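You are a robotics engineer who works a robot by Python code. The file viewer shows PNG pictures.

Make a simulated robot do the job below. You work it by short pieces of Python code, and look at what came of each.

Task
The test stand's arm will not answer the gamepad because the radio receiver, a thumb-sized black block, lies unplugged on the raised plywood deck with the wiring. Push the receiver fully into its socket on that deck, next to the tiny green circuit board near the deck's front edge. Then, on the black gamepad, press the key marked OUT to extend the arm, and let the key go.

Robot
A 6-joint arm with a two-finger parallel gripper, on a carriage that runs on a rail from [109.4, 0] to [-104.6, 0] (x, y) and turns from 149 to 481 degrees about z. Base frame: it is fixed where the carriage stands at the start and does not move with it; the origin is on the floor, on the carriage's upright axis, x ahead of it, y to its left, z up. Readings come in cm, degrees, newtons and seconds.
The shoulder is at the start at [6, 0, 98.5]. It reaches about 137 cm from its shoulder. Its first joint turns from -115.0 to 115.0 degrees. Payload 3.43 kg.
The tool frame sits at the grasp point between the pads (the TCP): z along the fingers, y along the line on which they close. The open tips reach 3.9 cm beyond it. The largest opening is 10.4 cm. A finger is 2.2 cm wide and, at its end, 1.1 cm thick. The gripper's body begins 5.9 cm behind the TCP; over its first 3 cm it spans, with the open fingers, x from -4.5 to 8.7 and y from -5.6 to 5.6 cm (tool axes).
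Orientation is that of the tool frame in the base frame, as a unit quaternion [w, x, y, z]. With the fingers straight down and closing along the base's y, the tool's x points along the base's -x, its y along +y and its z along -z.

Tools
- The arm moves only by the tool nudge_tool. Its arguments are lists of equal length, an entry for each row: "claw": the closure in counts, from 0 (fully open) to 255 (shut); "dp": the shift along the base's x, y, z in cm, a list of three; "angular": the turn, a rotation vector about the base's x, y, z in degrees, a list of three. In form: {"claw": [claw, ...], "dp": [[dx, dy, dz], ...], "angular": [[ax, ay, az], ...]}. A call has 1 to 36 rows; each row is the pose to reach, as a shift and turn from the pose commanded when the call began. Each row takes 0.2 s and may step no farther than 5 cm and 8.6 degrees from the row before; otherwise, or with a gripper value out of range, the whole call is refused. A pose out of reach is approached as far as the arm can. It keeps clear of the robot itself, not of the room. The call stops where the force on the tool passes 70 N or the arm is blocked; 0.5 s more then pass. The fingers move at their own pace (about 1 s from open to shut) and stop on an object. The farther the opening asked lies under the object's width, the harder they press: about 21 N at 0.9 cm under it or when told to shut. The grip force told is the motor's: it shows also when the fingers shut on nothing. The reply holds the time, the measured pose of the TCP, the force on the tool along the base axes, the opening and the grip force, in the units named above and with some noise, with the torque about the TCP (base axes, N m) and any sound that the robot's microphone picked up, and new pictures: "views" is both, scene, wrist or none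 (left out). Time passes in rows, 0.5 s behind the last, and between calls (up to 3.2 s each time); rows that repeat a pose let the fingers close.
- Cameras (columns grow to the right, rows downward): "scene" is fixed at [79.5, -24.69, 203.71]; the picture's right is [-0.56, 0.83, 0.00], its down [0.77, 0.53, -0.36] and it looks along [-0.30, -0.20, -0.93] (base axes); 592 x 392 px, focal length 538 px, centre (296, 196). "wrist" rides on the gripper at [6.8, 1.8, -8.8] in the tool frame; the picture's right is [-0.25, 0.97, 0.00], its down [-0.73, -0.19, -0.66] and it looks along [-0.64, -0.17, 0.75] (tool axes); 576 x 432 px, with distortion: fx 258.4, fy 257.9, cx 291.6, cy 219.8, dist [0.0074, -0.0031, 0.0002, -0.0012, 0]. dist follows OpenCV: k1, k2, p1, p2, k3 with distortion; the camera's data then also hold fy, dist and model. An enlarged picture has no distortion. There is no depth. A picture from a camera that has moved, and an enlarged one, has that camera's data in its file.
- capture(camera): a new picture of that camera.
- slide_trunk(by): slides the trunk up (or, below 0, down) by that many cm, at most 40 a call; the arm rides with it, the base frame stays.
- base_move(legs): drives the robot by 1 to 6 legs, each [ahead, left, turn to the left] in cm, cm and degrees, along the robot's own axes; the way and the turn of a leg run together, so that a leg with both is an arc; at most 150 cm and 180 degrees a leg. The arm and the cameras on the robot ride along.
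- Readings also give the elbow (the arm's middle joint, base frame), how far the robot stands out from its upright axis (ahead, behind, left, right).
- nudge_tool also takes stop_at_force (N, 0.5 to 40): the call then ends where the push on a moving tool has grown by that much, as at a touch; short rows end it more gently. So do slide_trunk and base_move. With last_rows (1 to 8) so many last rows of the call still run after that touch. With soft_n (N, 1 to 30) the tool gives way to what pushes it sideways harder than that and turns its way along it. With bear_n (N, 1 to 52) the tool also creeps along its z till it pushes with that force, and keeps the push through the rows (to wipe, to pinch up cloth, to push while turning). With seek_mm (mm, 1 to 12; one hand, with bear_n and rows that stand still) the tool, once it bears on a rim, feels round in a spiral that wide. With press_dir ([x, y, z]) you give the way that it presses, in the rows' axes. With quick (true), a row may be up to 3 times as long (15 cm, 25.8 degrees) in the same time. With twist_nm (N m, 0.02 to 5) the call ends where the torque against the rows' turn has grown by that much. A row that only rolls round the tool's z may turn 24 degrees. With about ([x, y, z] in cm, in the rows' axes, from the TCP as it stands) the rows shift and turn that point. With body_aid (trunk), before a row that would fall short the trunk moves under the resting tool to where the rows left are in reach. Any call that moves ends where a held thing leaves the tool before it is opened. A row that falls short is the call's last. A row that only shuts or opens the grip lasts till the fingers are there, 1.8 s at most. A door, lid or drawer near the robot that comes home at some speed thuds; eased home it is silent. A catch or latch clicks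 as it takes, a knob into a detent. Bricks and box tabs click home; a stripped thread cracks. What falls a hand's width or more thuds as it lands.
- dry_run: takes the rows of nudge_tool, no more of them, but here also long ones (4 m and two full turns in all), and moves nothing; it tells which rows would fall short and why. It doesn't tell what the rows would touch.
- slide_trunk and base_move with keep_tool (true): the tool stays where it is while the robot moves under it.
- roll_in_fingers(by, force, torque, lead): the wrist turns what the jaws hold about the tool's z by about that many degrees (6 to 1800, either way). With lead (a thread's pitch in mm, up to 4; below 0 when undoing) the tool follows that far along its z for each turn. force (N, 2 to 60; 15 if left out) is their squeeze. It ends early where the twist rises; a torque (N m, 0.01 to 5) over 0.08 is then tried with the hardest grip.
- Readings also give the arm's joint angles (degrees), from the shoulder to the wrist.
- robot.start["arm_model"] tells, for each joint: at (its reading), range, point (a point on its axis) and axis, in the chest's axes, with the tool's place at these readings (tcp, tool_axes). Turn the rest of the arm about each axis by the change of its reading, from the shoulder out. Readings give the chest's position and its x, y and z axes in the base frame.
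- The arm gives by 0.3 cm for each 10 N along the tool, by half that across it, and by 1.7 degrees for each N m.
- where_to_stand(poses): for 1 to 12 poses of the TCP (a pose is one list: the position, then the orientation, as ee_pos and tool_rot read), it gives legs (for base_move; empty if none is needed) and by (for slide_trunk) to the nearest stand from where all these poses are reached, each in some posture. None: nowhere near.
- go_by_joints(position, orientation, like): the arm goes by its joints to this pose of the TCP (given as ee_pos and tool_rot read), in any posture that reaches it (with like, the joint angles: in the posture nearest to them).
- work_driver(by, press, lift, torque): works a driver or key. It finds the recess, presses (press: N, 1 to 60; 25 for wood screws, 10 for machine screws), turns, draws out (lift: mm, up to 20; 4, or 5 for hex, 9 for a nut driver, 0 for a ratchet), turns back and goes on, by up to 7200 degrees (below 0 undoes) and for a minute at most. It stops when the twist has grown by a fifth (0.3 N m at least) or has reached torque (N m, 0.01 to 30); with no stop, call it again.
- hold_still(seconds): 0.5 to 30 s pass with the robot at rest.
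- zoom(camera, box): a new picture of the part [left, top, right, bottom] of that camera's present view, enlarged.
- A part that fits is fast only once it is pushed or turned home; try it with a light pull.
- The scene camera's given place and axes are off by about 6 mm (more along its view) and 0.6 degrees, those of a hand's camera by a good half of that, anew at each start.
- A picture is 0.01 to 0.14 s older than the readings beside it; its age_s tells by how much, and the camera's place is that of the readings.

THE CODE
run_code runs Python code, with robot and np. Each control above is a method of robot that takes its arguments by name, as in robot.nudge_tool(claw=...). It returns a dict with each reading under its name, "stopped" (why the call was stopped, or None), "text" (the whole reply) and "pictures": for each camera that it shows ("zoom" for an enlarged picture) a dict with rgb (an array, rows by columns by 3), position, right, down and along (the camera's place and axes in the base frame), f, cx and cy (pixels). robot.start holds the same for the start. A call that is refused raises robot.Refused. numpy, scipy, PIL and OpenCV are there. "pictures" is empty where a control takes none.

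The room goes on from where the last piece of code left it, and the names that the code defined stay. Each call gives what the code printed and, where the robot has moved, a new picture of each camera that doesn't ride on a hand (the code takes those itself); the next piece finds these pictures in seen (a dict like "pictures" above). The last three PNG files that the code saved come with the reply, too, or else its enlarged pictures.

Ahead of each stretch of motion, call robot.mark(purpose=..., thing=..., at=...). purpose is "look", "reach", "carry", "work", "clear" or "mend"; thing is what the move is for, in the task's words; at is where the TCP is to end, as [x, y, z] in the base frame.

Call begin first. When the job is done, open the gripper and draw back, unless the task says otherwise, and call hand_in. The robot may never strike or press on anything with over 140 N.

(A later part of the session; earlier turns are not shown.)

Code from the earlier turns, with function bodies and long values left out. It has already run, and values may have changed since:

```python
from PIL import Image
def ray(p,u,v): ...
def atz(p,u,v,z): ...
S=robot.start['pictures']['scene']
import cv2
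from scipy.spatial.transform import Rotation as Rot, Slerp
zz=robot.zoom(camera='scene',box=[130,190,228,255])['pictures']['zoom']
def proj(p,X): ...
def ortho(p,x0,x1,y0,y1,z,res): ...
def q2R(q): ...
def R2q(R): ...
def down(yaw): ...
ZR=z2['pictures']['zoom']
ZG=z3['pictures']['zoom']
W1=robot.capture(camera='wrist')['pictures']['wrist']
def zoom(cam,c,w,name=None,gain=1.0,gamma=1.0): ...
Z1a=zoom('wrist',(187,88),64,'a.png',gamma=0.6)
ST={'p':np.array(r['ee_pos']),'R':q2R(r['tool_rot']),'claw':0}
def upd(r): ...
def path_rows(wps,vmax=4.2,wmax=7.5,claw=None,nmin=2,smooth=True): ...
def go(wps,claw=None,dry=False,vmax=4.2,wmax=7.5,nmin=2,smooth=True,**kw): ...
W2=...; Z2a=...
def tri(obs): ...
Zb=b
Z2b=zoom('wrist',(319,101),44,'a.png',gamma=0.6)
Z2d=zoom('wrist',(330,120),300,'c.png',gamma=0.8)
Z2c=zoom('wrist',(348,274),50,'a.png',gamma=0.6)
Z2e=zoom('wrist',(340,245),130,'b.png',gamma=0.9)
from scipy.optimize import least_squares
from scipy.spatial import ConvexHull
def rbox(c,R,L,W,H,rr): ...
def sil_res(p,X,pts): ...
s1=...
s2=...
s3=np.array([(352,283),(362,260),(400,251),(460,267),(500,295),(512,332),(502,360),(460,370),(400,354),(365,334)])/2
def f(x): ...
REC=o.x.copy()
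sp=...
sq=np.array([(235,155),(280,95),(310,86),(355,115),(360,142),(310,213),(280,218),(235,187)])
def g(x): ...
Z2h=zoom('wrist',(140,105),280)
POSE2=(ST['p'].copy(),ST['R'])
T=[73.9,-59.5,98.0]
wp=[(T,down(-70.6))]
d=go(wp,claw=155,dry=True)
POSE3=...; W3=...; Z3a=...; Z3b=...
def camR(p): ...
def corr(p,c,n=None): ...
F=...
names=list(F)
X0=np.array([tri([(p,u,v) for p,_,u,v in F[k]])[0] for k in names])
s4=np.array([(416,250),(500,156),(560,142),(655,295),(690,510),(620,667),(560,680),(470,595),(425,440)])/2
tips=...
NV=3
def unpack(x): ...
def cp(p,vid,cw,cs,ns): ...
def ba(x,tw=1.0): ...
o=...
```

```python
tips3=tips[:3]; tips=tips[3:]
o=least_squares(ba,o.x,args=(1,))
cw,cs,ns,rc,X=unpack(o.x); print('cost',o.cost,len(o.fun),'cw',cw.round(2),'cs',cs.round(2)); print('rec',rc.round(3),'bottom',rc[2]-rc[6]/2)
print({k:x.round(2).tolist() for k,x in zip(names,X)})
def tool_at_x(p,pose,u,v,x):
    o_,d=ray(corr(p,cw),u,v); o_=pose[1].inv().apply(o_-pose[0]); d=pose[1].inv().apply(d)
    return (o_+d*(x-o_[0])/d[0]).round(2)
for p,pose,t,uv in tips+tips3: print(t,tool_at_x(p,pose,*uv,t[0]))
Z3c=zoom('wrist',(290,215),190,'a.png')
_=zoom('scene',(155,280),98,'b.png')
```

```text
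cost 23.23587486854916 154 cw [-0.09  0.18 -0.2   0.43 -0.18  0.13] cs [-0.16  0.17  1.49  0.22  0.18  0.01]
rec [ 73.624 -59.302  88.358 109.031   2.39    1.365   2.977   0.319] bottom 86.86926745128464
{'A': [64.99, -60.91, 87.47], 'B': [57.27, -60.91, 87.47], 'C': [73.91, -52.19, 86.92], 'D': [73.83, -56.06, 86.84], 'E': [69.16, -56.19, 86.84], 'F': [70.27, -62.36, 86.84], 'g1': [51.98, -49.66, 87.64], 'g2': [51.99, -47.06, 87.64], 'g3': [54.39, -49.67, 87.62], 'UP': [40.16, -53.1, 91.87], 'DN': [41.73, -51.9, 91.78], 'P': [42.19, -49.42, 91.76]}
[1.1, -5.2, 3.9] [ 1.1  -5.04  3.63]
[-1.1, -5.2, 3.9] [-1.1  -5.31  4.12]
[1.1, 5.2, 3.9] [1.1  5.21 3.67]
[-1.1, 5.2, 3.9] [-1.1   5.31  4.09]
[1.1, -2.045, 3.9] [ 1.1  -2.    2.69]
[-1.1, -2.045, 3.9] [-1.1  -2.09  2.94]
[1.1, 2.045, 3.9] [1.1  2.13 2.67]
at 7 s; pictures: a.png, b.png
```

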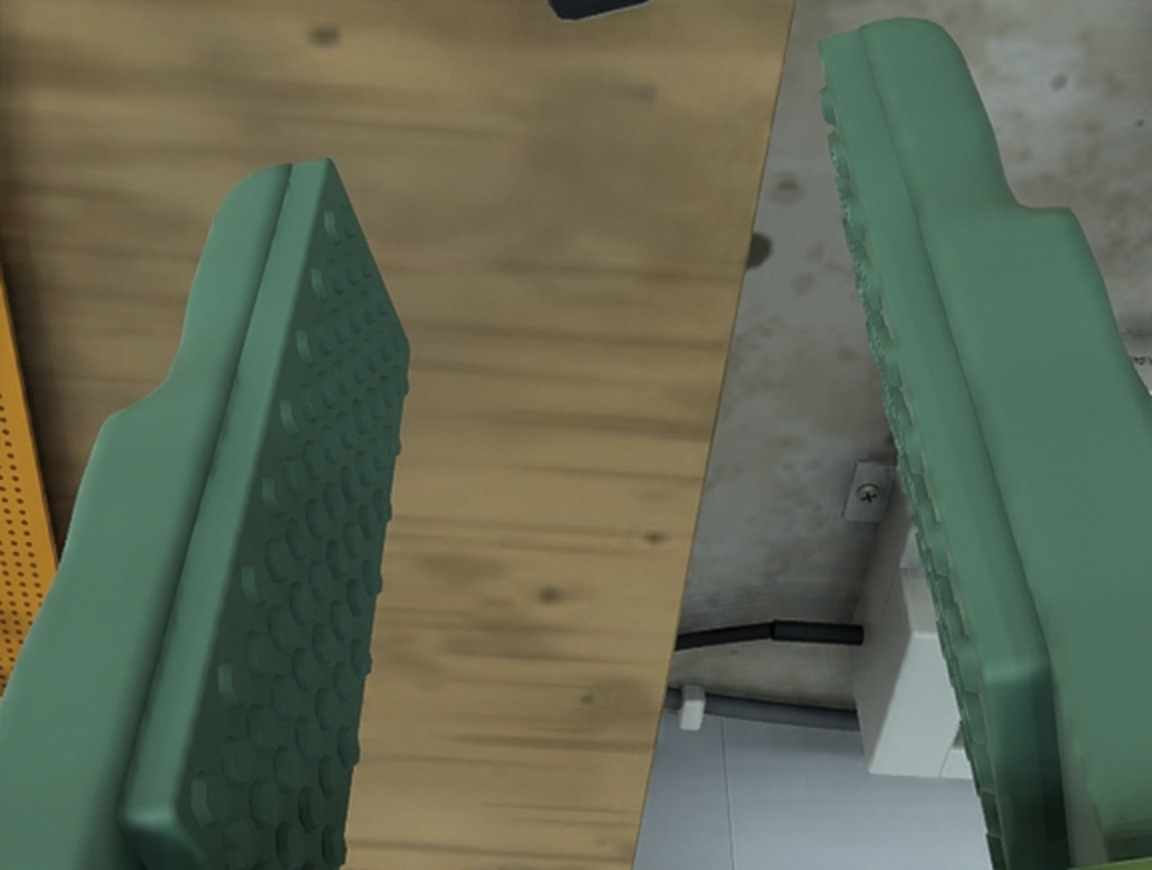

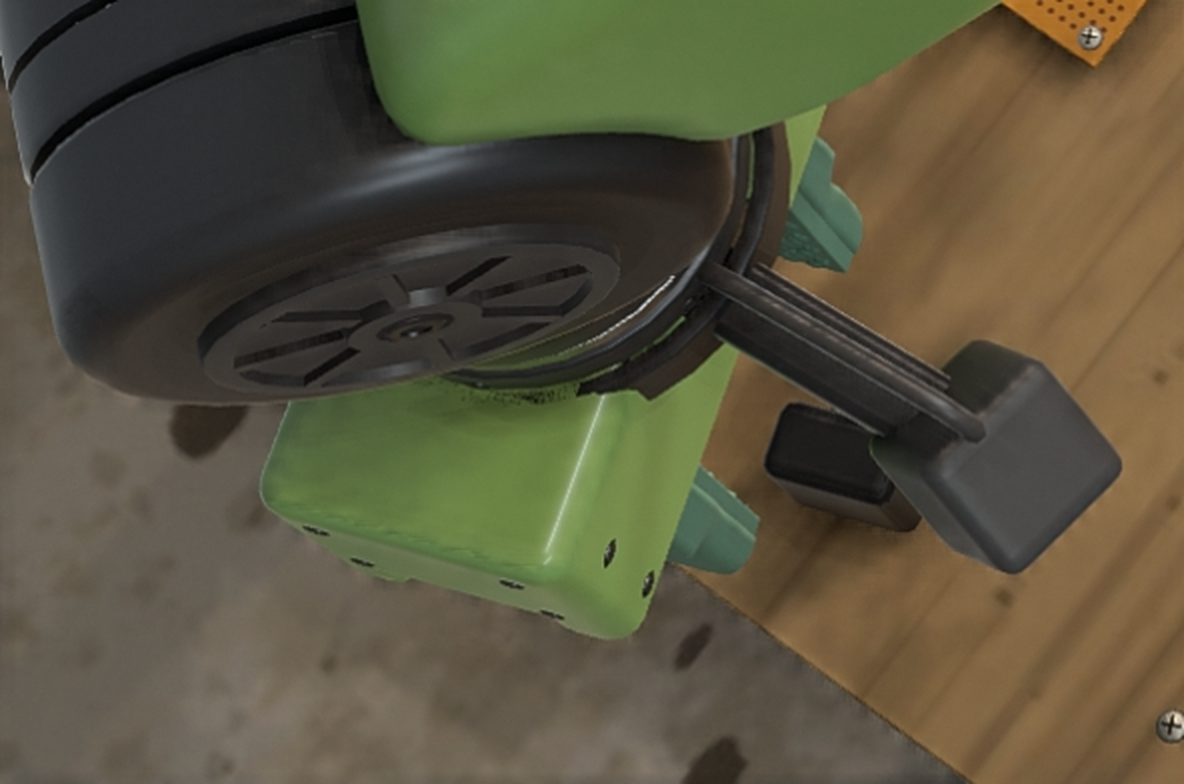

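```python
T=[73.65,-59.3,90.55]
robot.mark(purpose='reach',thing='radio receiver',at=T)
r=go([(T,down(-71))],claw=186,vmax=2.5,views='wrist')
W4=r['pictures']['wrist']; POSE4=(ST['p'].copy(),ST['R'])
c=proj(W4,[73.62,-59.3,88.6])[0]; print(c)
Z4a=zoom('wrist',c,160,'a.png',gamma=0.7)
Z4b=zoom('wrist',(200,150),380,'b.png')
B=rbox(rc[:3],Rot.from_euler('z',rc[3],degrees=True),*rc[4:8])
def overlay(p,Xs,name,gamma=0.7,cc=None):
    im=cv2.resize((255*(p['rgb']/255.)**gamma).astype('u1'),None,fx=2,fy=2,interpolation=cv2.INTER_CUBIC)
    q=corr(p,cw if cc is None else cc)
    for B in Xs:
        uv=proj(q,B); h=ConvexHull(uv); cv2.polylines(im,[(uv[h.vertices]*2).round().astype('i4')],True,(255,0,0),1)
    Image.fromarray(im).save(name)
overlay(Z4a,[B],'a.png')
```

```text
time_s: 8.7
ee_pos: [73.67, -59.22, 90.46]
tool_rot: [-0.001, 0.581, 0.814, 0.0]
force: [0.1, 0.0, -0.4]
moment: [-0.03, 0.04, -0.01]
grip_width: 2.76
grasp_force: 0.0
joint angles: [-6.1, 47.0, 0.0, 89.6, -0.1, 43.5, 32.6]
elbow: [46.23, -37.32, 142.17]
joints allow a turn about the tool's z of: [140.0, -200.0]
trunk travel left (down, up): [-60.0, 39.0]
robot x, y, heading: [0.06, 0.11, -44.5]
stands out: [103.8, 100.5, 102.4, 99.1]
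chest position: [0.09, 0.01, 98.49]
chest axes: [[0.713, -0.7012, -0.0001], [0.7012, 0.713, 0.0], [0.0, -0.0001, 1.0]]
[288.14363392 188.69351303]
at 9 s; pictures: scene, b.png, a.png
```

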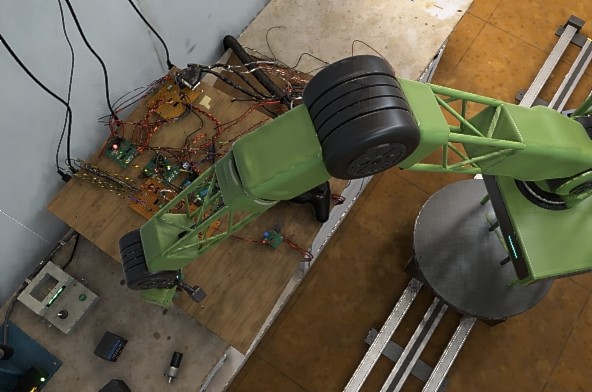

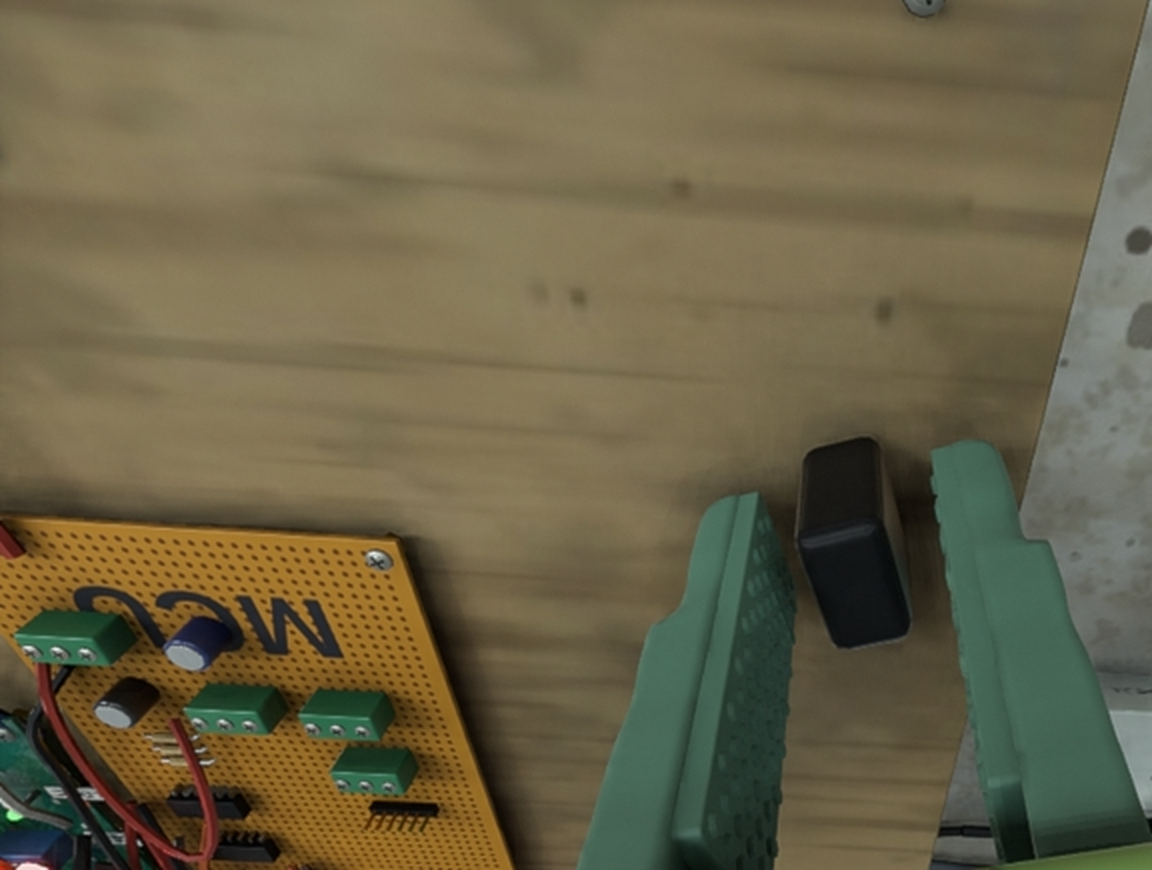

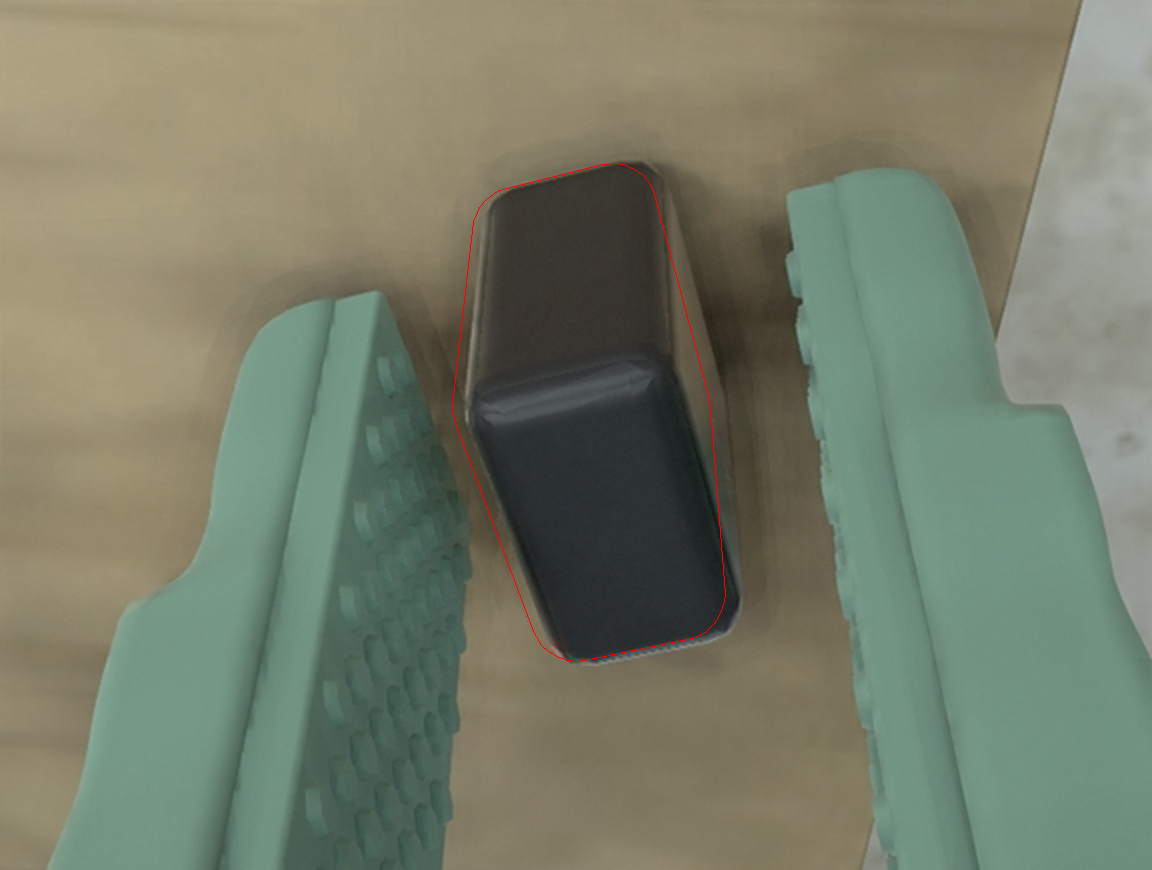

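```python
print('tip',tool_at_x(Z4a,POSE4,379/2,291/2,1.0),tool_at_x(Z4a,POSE4,787/2,194/2,1.0), tool_at_x(Z3b,POSE3,427/2,510/2,1.0),tool_at_x(W2,POSE2,402/2,345/2,1.0))
F['A'].append((Z4b,4,189,280)); F['D'].append((Z4b,4,442,155.5)); F['E'].append((Z4b,4,289,148.5))
s5=np.array([(480,260),(470,360),(540,180),(600,165),(690,265),(715,360),(736,540),(690,646),(620,661),(530,585),(490,480)])/2
SIL=[(Z1a,1,s1),(Z2c,2,s2),(ZR,0,s3),(Z3a,3,s4),(Z4a,4,s5)]
tips=[(p,po,[t[0]/1.1,t[1],t[2]],uv) for p,po,t,uv in tips]
def ba(x,tw=1.0):
    cw,cs,ns,rc,X=unpack(x); res=[cw[:3]/0.3,cw[3:]/0.35,cs[:3]/np.array([0.6,0.6,1.2]),cs[3:]/0.6,(ns[:,:3]/0.04).ravel(),(ns[:,3:]/0.08).ravel()]
    for k,Xi in zip(names,X):
        for p,vid,u,v in F[k]:
            sg=0.6 if p['f']<300 else (1.2 if p['f']<1500 else 2)
            res.append((proj(cp(p,vid,cw,cs,ns),Xi)[0]-[u,v])/sg)
    B=rbox(rc[:3],Rot.from_euler('z',rc[3],degrees=True),*rc[4:8])
    for p,vid,s in SIL: res.append(sil_res(cp(p,vid,cw,cs,ns),B,s)/1.5)
    res.append([(rc[7]-0.28)/0.05])
    zs=np.array([X[names.index(k),2] for k in 'DEF']); res.append((zs-zs.mean())/0.01)
    for p,(pp,RR),t,uv in tips: res.append(tw*(proj(corr(p,cw),pp+RR.apply(t))[0]-uv)/(p['f']/14*0.1))
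    return np.concatenate(res)
NV=4
o=least_squares(ba,np.r_[cw,cs,ns.ravel(),np.zeros(6),rc,X.ravel()],args=(1,))
cw,cs,ns,rc,X=unpack(o.x); print('cost',o.cost,len(o.fun),'cw',cw.round(2),'cs',cs.round(2)); print('rec',rc.round(3),'bottom',rc[2]-rc[6]/2); print(ns.round(2))
print({k:x.round(2).tolist() for k,x in zip(names,X)})
DECK=X[3,2]
def g(x):
    B=rbox(x[:3],Rot.from_euler('z',x[3],degrees=True),*x[4:8])
    return np.concatenate([sil_res(cp(Z2b,2,cw,cs,ns),B,sp),sil_res(corr(Zb,cs),B+np.r_[x[8:10],0],sq)*0.5,x[8:10]*10,[(x[2]-x[6]/2-DECK)*30,(x[7]-0.06)*30]])
o2=least_squares(g,[50.3,-49.2,87.1,0,2.1,1.5,0.6,0.06,0,0],x_scale=[1,1,1,30]+[1]*6); PL=o2.x; print('plate',PL.round(3))
robot.mark(purpose='reach',thing='radio receiver',at=T)
r=upd(robot.nudge_tool(claw=[255],dp=[[0,0,0]],angular=[[0,0,0]],views='wrist')); ST['claw']=255; print(r['text'])
POSE5=(ST['p'].copy(),ST['R'])
Z5a=zoom('wrist',(288,189),160,'a.png',gamma=0.7)
```

```text
tip [ 1.   -1.35  2.5 ] [1.   1.55 2.49] [ 1.   -2.07  2.89] [ 1.   -5.16  3.85]
cost 17.662236312372876 177 cw [-0.13  0.16 -0.09  0.39 -0.11  0.2 ] cs [-0.09  0.06  1.95  0.11  0.1   0.04]
rec [ 73.668 -59.305  88.373 109.081   2.381   1.363   2.972   0.316] bottom 86.88696016413726
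[[ 0.    0.02 -0.01  0.05  0.    0.01]
 [ 0.    0.    0.   -0.01 -0.   -0.01]
 [ 0.03 -0.    0.03 -0.01 -0.02  0.02]
 [-0.03 -0.02 -0.02 -0.01  0.02 -0.03]]
{'A': [65.06, -60.92, 87.46], 'B': [57.36, -60.92, 87.42], 'C': [73.96, -52.21, 86.95], 'D': [73.88, -56.08, 86.85], 'E': [69.22, -56.21, 86.85], 'F': [70.33, -62.36, 86.85], 'g1': [52.09, -49.7, 87.55], 'g2': [52.1, -47.1, 87.54], 'g3': [54.49, -49.7, 87.54], 'UP': [40.22, -53.2, 91.56], 'DN': [41.81, -51.99, 91.51], 'P': [42.28, -49.49, 91.5]}
plate [ 5.0262e+01 -4.9265e+01  8.7165e+01 -1.0600e-01  2.1000e+00  1.5290e+00
  6.2900e-01  6.1000e-02  1.8000e-02  7.0000e-03]
time_s: 9.2
ee_pos: [73.67, -59.22, 90.46]
tool_rot: [-0.001, 0.581, 0.814, 0.0]
force: [0.6, 0.4, -0.6]
mean force: [-0.04, -0.43, 0.0]
moment: [-0.01, -0.04, -0.03]
grip_width: 1.4
grasp_force: 21.0
joint angles: [-6.1, 47.0, 0.0, 89.6, -0.1, 43.5, 32.6]
elbow: [46.23, -37.32, 142.17]
joints allow a turn about the tool's z of: [140.0, -200.0]
trunk travel left (down, up): [-60.0, 39.0]
robot x, y, heading: [0.06, 0.11, -44.5]
stands out: [103.8, 100.5, 102.4, 99.1]
chest position: [0.08, 0.02, 98.49]
chest axes: [[0.713, -0.7012, 0.0], [0.7012, 0.713, 0.0], [0.0, 0.0, 1.0]]
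at 9 s; pictures: scene, a.png
```

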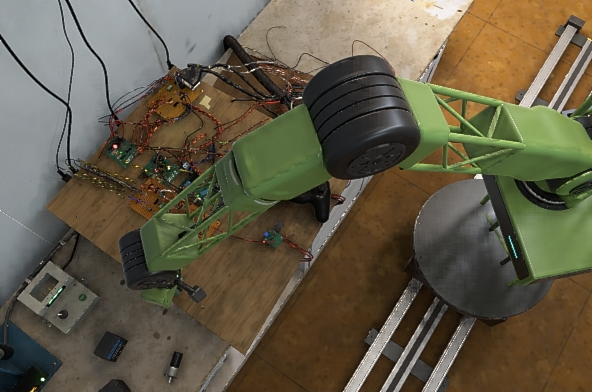

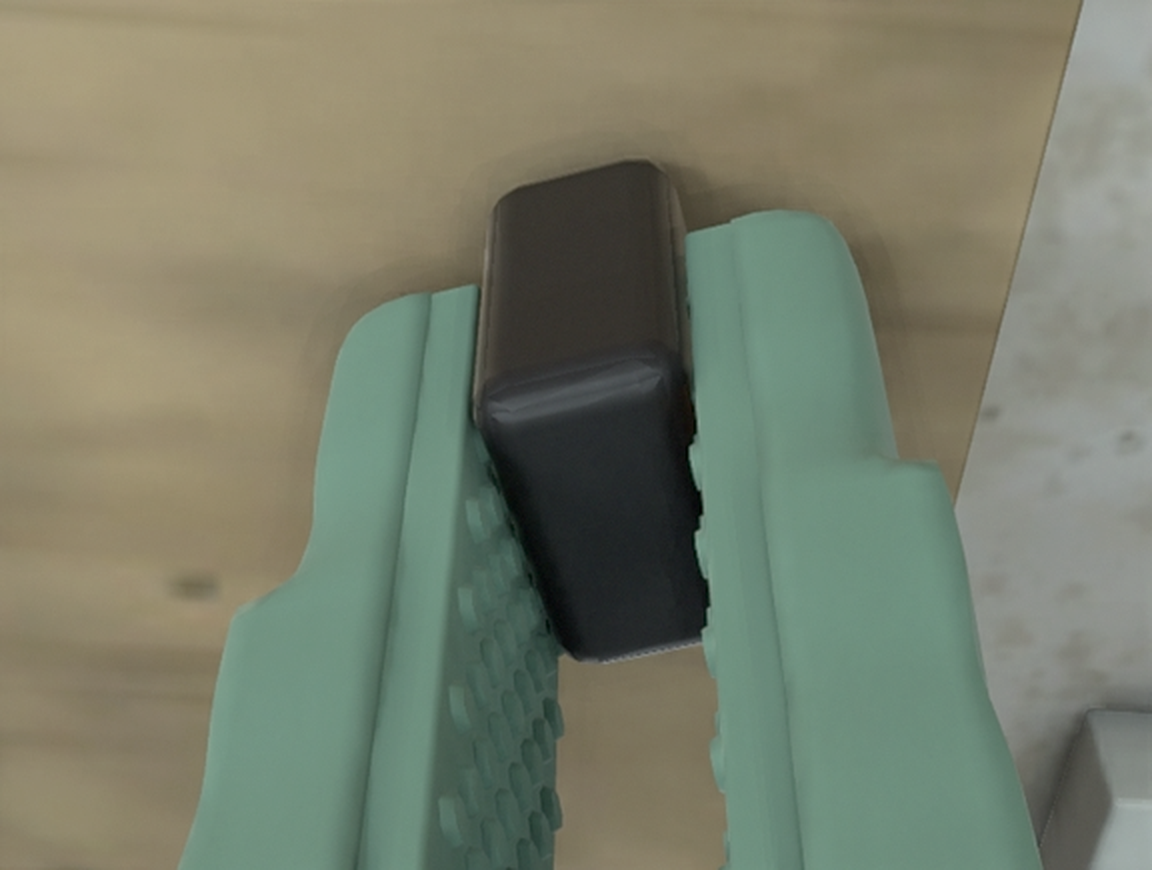

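```python
T=[50.26,-49.27,93.0]
wp=[([73.2,-59.0,95.5],down(-68)),([62,-54.2,97.0],down(-34)),([50.8,-49.5,96.0],down(-2)),(T,down(0))]
d=go(wp,dry=True,vmax=3.5); print(d)
if 'every row' in d:
    robot.mark(purpose='carry',thing='radio receiver',at=[50.26,-49.27,91.0])
    r=go(wp,vmax=3.5,views='wrist')
    W6=r['pictures']['wrist']; POSE6=(ST['p'].copy(),ST['R'])
    Z6a=zoom('wrist',(288,170),160,'a.png',gamma=0.7)
    Z6b=zoom('wrist',(288,150),380,'b.png')
    Z6s=zoom('scene',(278,222),70,'c.png',gamma=0.7)
```

```text
every row is in reach
time_s: 12.3
ee_pos: [50.24, -49.18, 93.01]
tool_rot: [0.002, 0.0, 1.0, 0.001]
force: [0.2, 1.2, -0.6]
moment: [-0.03, 0.01, 0.02]
grip_width: 1.4
grasp_force: 21.4
joint angles: [0.0, 32.3, 0.0, 122.9, 0.7, 24.7, -45.2]
elbow: [33.55, -33.0, 154.31]
joints allow a turn about the tool's z of: [210.0, -120.0]
trunk travel left (down, up): [-60.0, 39.0]
robot x, y, heading: [0.06, 0.11, -44.5]
stands out: [103.8, 100.5, 102.4, 99.1]
chest position: [0.08, 0.03, 98.49]
chest axes: [[0.713, -0.7011, 0.0001], [0.7011, 0.713, 0.0], [-0.0001, 0.0001, 1.0]]
at 12 s; pictures: scene, a.png, b.png, c.png
```

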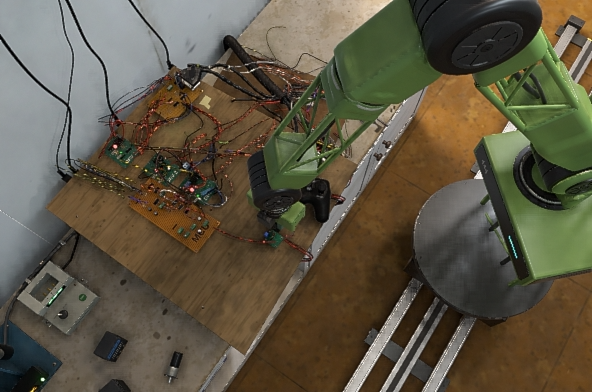

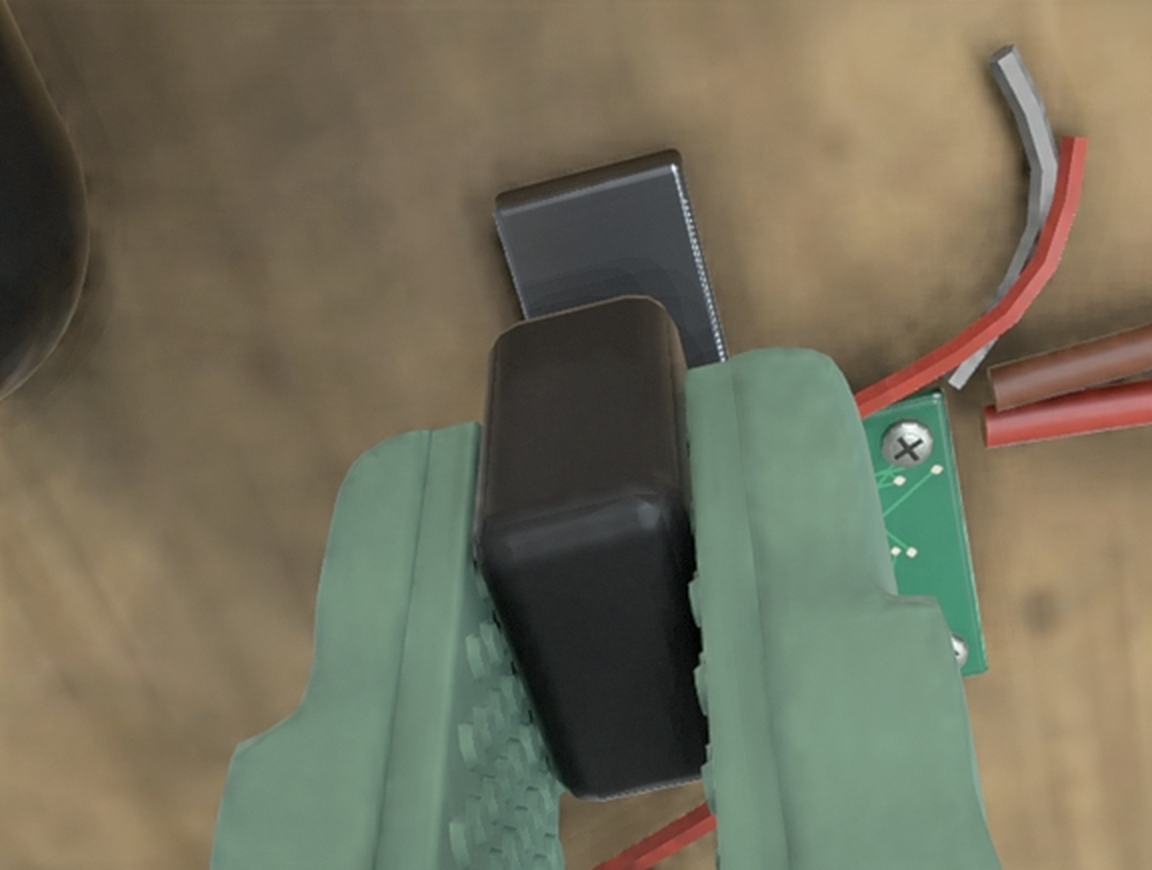

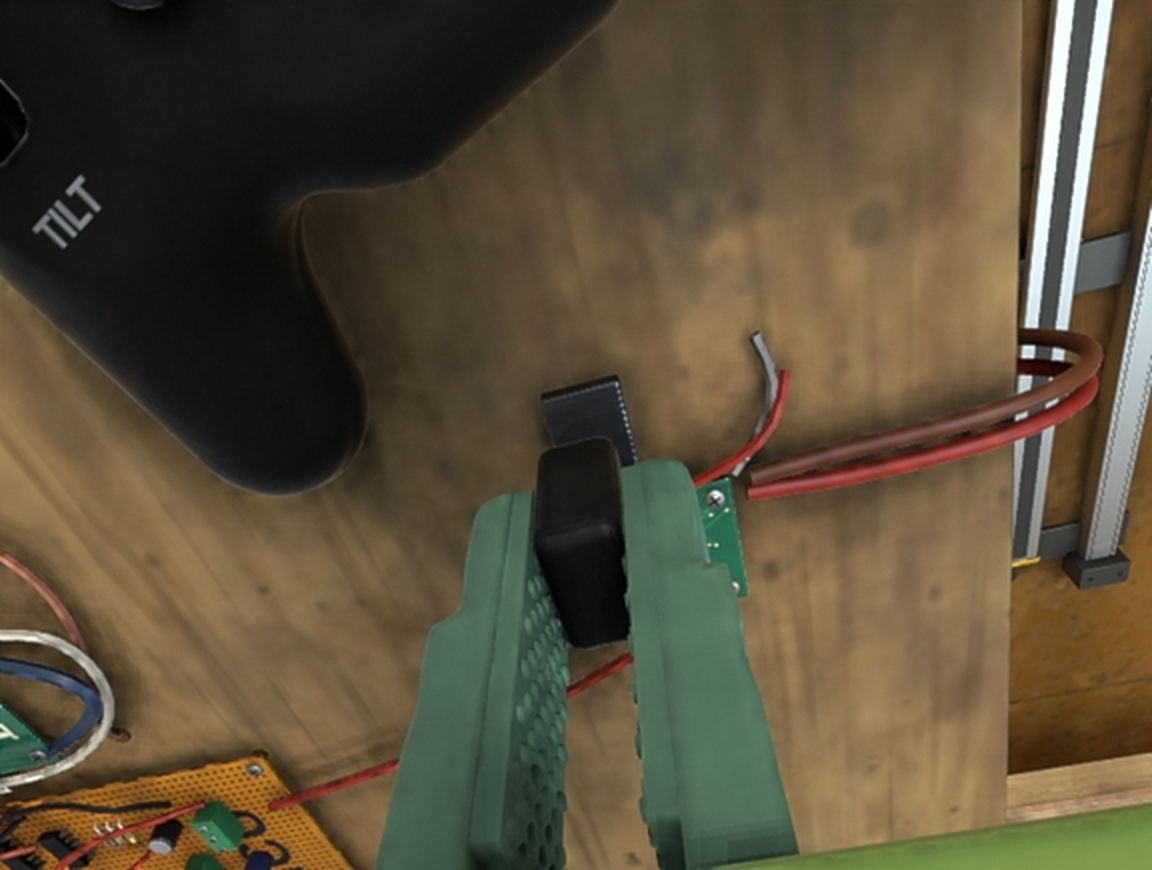

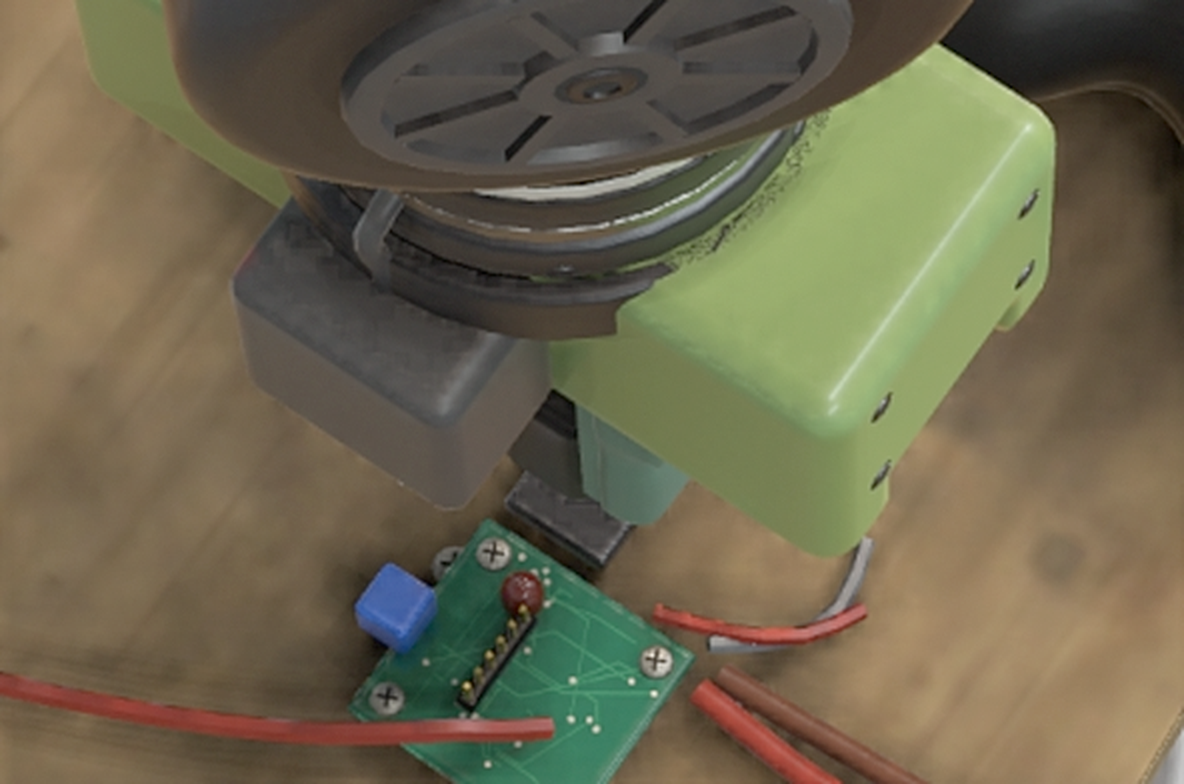

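```python
q6=corr(Z6a,cw)
s6=np.array([(484,420),(487,380),(550,315),(600,301),(678,335),(640,793),(680,783),(530,700),(500,625)])/2
def h(x):
    B=rbox(np.array([x[0],x[1],x[2]]),Rot.identity(),2.385,1.37,2.975,0.315)
    B=POSE6[1].apply(B)+POSE6[0]
    return np.r_[sil_res(q6,B,s6),(x[2]-(90.46-88.373))*50]
o3=least_squares(h,[0,0,2.09]); print('in hand',o3.x.round(3),o3.fun.round(1)); INH=o3.x
sp6=np.array([(530,184),(600,166),(660,152),(690,200),(712,290),(724,340),(502,245),(518,300)])/2
def g6(x):
    B=rbox(np.array([x[0],x[1],PL[2]]),Rot.from_euler('z',x[2],degrees=True),*PL[4:8])
    return np.r_[sil_res(q6,B,sp6),x[2]*0.5]
o4=least_squares(g6,[50.26,-49.27,0]); print('plate',o4.x.round(3),o4.fun.round(1))
print('g2',atz(q6,907/2,445/2,87.54).round(2))
cen=POSE6[1].apply(INH)+POSE6[0]; bot=POSE6[1].apply(INH+[0,0,1.49])+POSE6[0]; print('receiver centre',cen.round(2),'bottom',bot.round(2))
overlay(Z6a,[POSE6[1].apply(rbox(INH,Rot.identity(),2.385,1.37,2.975,0.315))+POSE6[0],rbox(np.array([o4.x[0],o4.x[1],PL[2]]),Rot.identity(),*PL[4:8])],'a.png')
```

```text
in hand [-0.069  0.005  2.098] [ 0.3  0.6 -1.  -0.2 -0.4  0.  -0.9 -1.2 -0.   0.5]
plate [ 50.344 -49.115   0.066] [ 0.4  0.2 -0.6  0.4  0.4  0.3  0.2  0.9  0. ]
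g2 [ 52.14 -46.98  87.54]
receiver centre [ 50.32 -49.17  90.91] bottom [ 50.32 -49.17  89.42]
at 12 s; pictures: a.png
```

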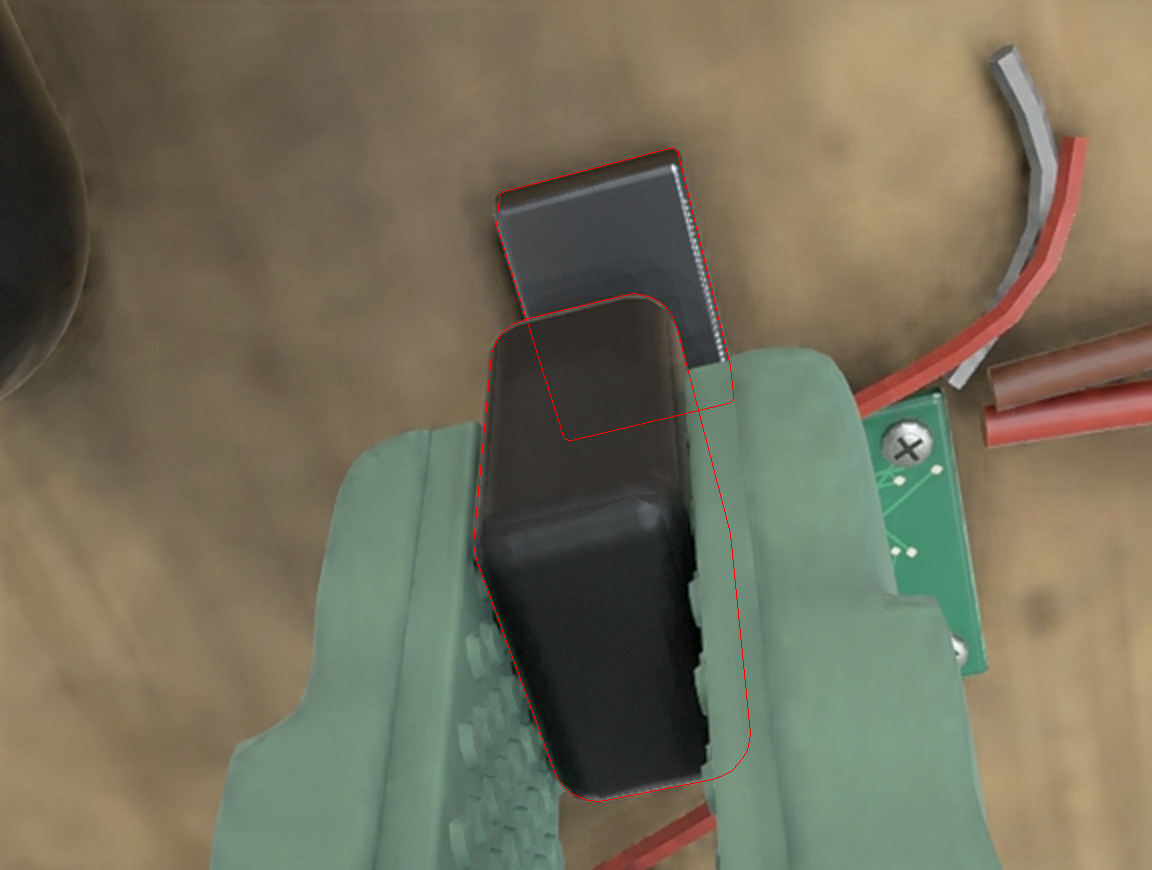

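```python
robot.mark(purpose='work',thing='radio receiver into its socket',at=[50.26,-49.13,90.5])
zs=[-0.5,-1.0,-1.35,-1.6,-1.8,-1.95,-2.1,-2.25,-2.4,-2.55,-2.7]
r=upd(robot.nudge_tool(claw=[255]*len(zs),dp=[[0.02,0.05,z] for z in zs],angular=[[0,0,0]]*len(zs),stop_at_force=5,views='wrist'))
print(r['text']); POSE7=(ST['p'].copy(),ST['R'])
Z7a=zoom('wrist',(288,180),160,'a.png',gamma=0.7)
Z7s=zoom('scene',(278,226),45,'c.png',gamma=0.6)
```

```text
time_s: 14.5
ee_pos: [50.25, -49.13, 90.94]
tool_rot: [0.0, 0.0, 1.0, 0.002]
force: [2.2, 0.4, -0.3]
moment: [0.0, 0.07, 0.02]
grip_width: 1.4
grasp_force: 21.3
joint angles: [-0.1, 34.0, 0.0, 123.5, 0.5, 22.6, -44.9]
elbow: [34.59, -34.29, 153.14]
joints allow a turn about the tool's z of: [210.0, -120.0]
trunk travel left (down, up): [-60.0, 39.0]
robot x, y, heading: [0.06, 0.11, -44.5]
stands out: [103.8, 100.5, 102.4, 99.1]
chest position: [0.09, 0.02, 98.49]
chest axes: [[0.713, -0.7012, 0.0], [0.7012, 0.713, 0.0], [0.0, 0.0, 1.0]]
heard: snap
stopped in row 9: the force on the tool changed by as much as was asked; the commanded pose now lies on the row's line, as far along as the tool got
at 14 s; pictures: scene, a.png, c.png
```

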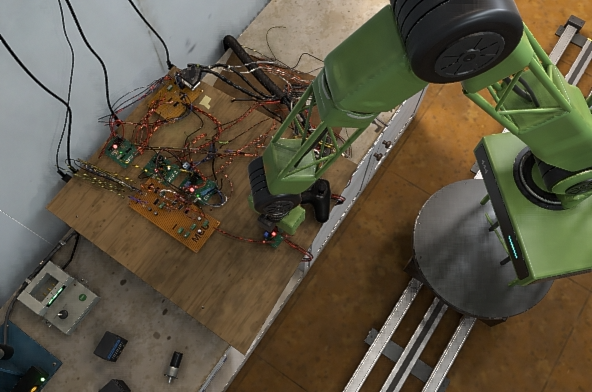

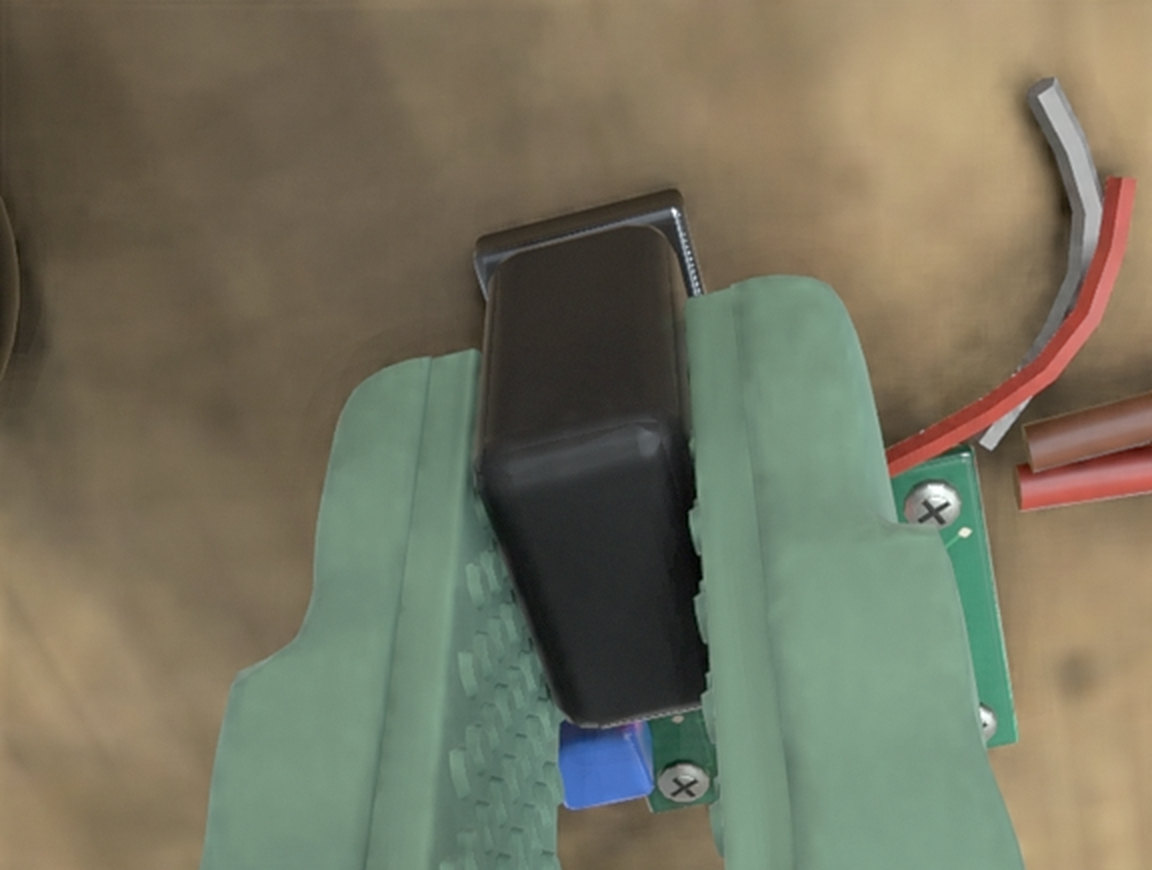

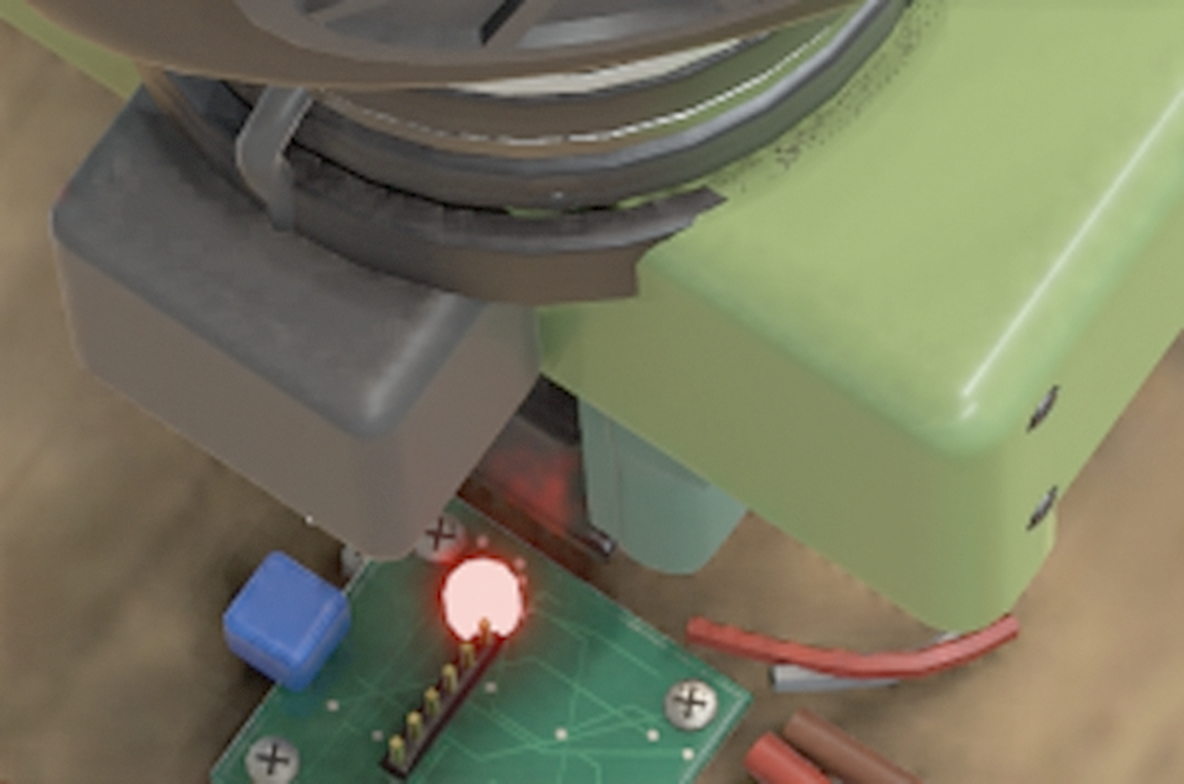

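```python
robot.mark(purpose='work',thing='radio receiver: press home and test with a light pull',at=[50.25,-49.13,90.9])
zs=[-0.2,-0.38,-0.38,-0.38]
r=upd(robot.nudge_tool(claw=[255]*len(zs),dp=[[0,0,z] for z in zs],angular=[[0,0,0]]*len(zs)))
print(r['text'])
```

```text
time_s: 15.3
ee_pos: [50.25, -49.13, 90.94]
tool_rot: [0.0, 0.0, 1.0, 0.001]
force: [-2.9, -1.4, 8.4]
mean force: [-1.98, -1.91, 8.82]
moment: [-0.02, 0.1, -0.01]
grip_width: 1.4
grasp_force: 21.3
joint angles: [-0.1, 34.0, 0.0, 123.5, 0.3, 22.6, -44.6]
elbow: [34.59, -34.29, 153.14]
joints allow a turn about the tool's z of: [210.0, -120.0]
trunk travel left (down, up): [-60.0, 39.0]
robot x, y, heading: [0.06, 0.11, -44.5]
stands out: [103.8, 100.4, 102.4, 99.1]
chest position: [0.06, 0.03, 98.5]
chest axes: [[0.7129, -0.7013, 0.0003], [0.7013, 0.7129, 0.0001], [-0.0002, 0.0001, 1.0]]
at 15 s; pictures: scene
```

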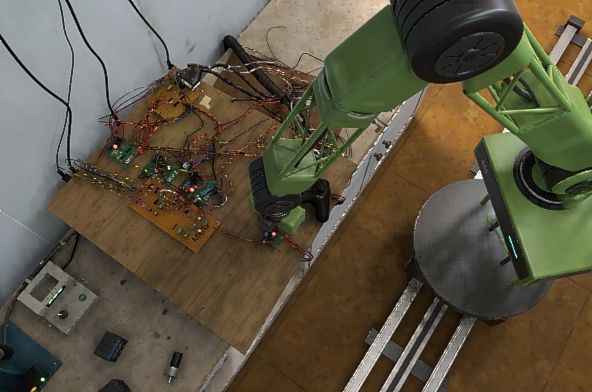

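```python
zs=[0.3,0.48,0.48,0.48]
r=upd(robot.nudge_tool(claw=[255]*len(zs),dp=[[0,0,z] for z in zs],angular=[[0,0,0]]*len(zs)))
print(r['text'])
Z8a=zoom('wrist',(288,180),160,'a.png',gamma=0.7)
print(np.abs(Z8a['rgb'].astype(float)-Z7a['rgb']).mean())
Image.fromarray(ZG['rgb']).resize((1184,784),Image.LANCZOS).save('b.png')
```

```text
time_s: 16.2
ee_pos: [50.25, -49.13, 90.94]
tool_rot: [0.0, 0.0, 1.0, 0.001]
force: [-2.7, -2.0, -2.9]
mean force: [-2.05, -2.01, -2.96]
moment: [-0.01, 0.09, 0.02]
grip_width: 1.4
grasp_force: 21.1
joint angles: [-0.1, 34.0, 0.0, 123.5, 0.3, 22.6, -44.7]
elbow: [34.59, -34.29, 153.14]
joints allow a turn about the tool's z of: [210.0, -120.0]
trunk travel left (down, up): [-60.0, 39.0]
robot x, y, heading: [0.06, 0.11, -44.5]
stands out: [103.8, 100.5, 102.4, 99.1]
chest position: [0.08, 0.01, 98.48]
chest axes: [[0.713, -0.7012, -0.0001], [0.7012, 0.713, 0.0001], [0.0, -0.0001, 1.0]]
6.479181300553427
at 16 s; pictures: scene, a.png, b.png
```

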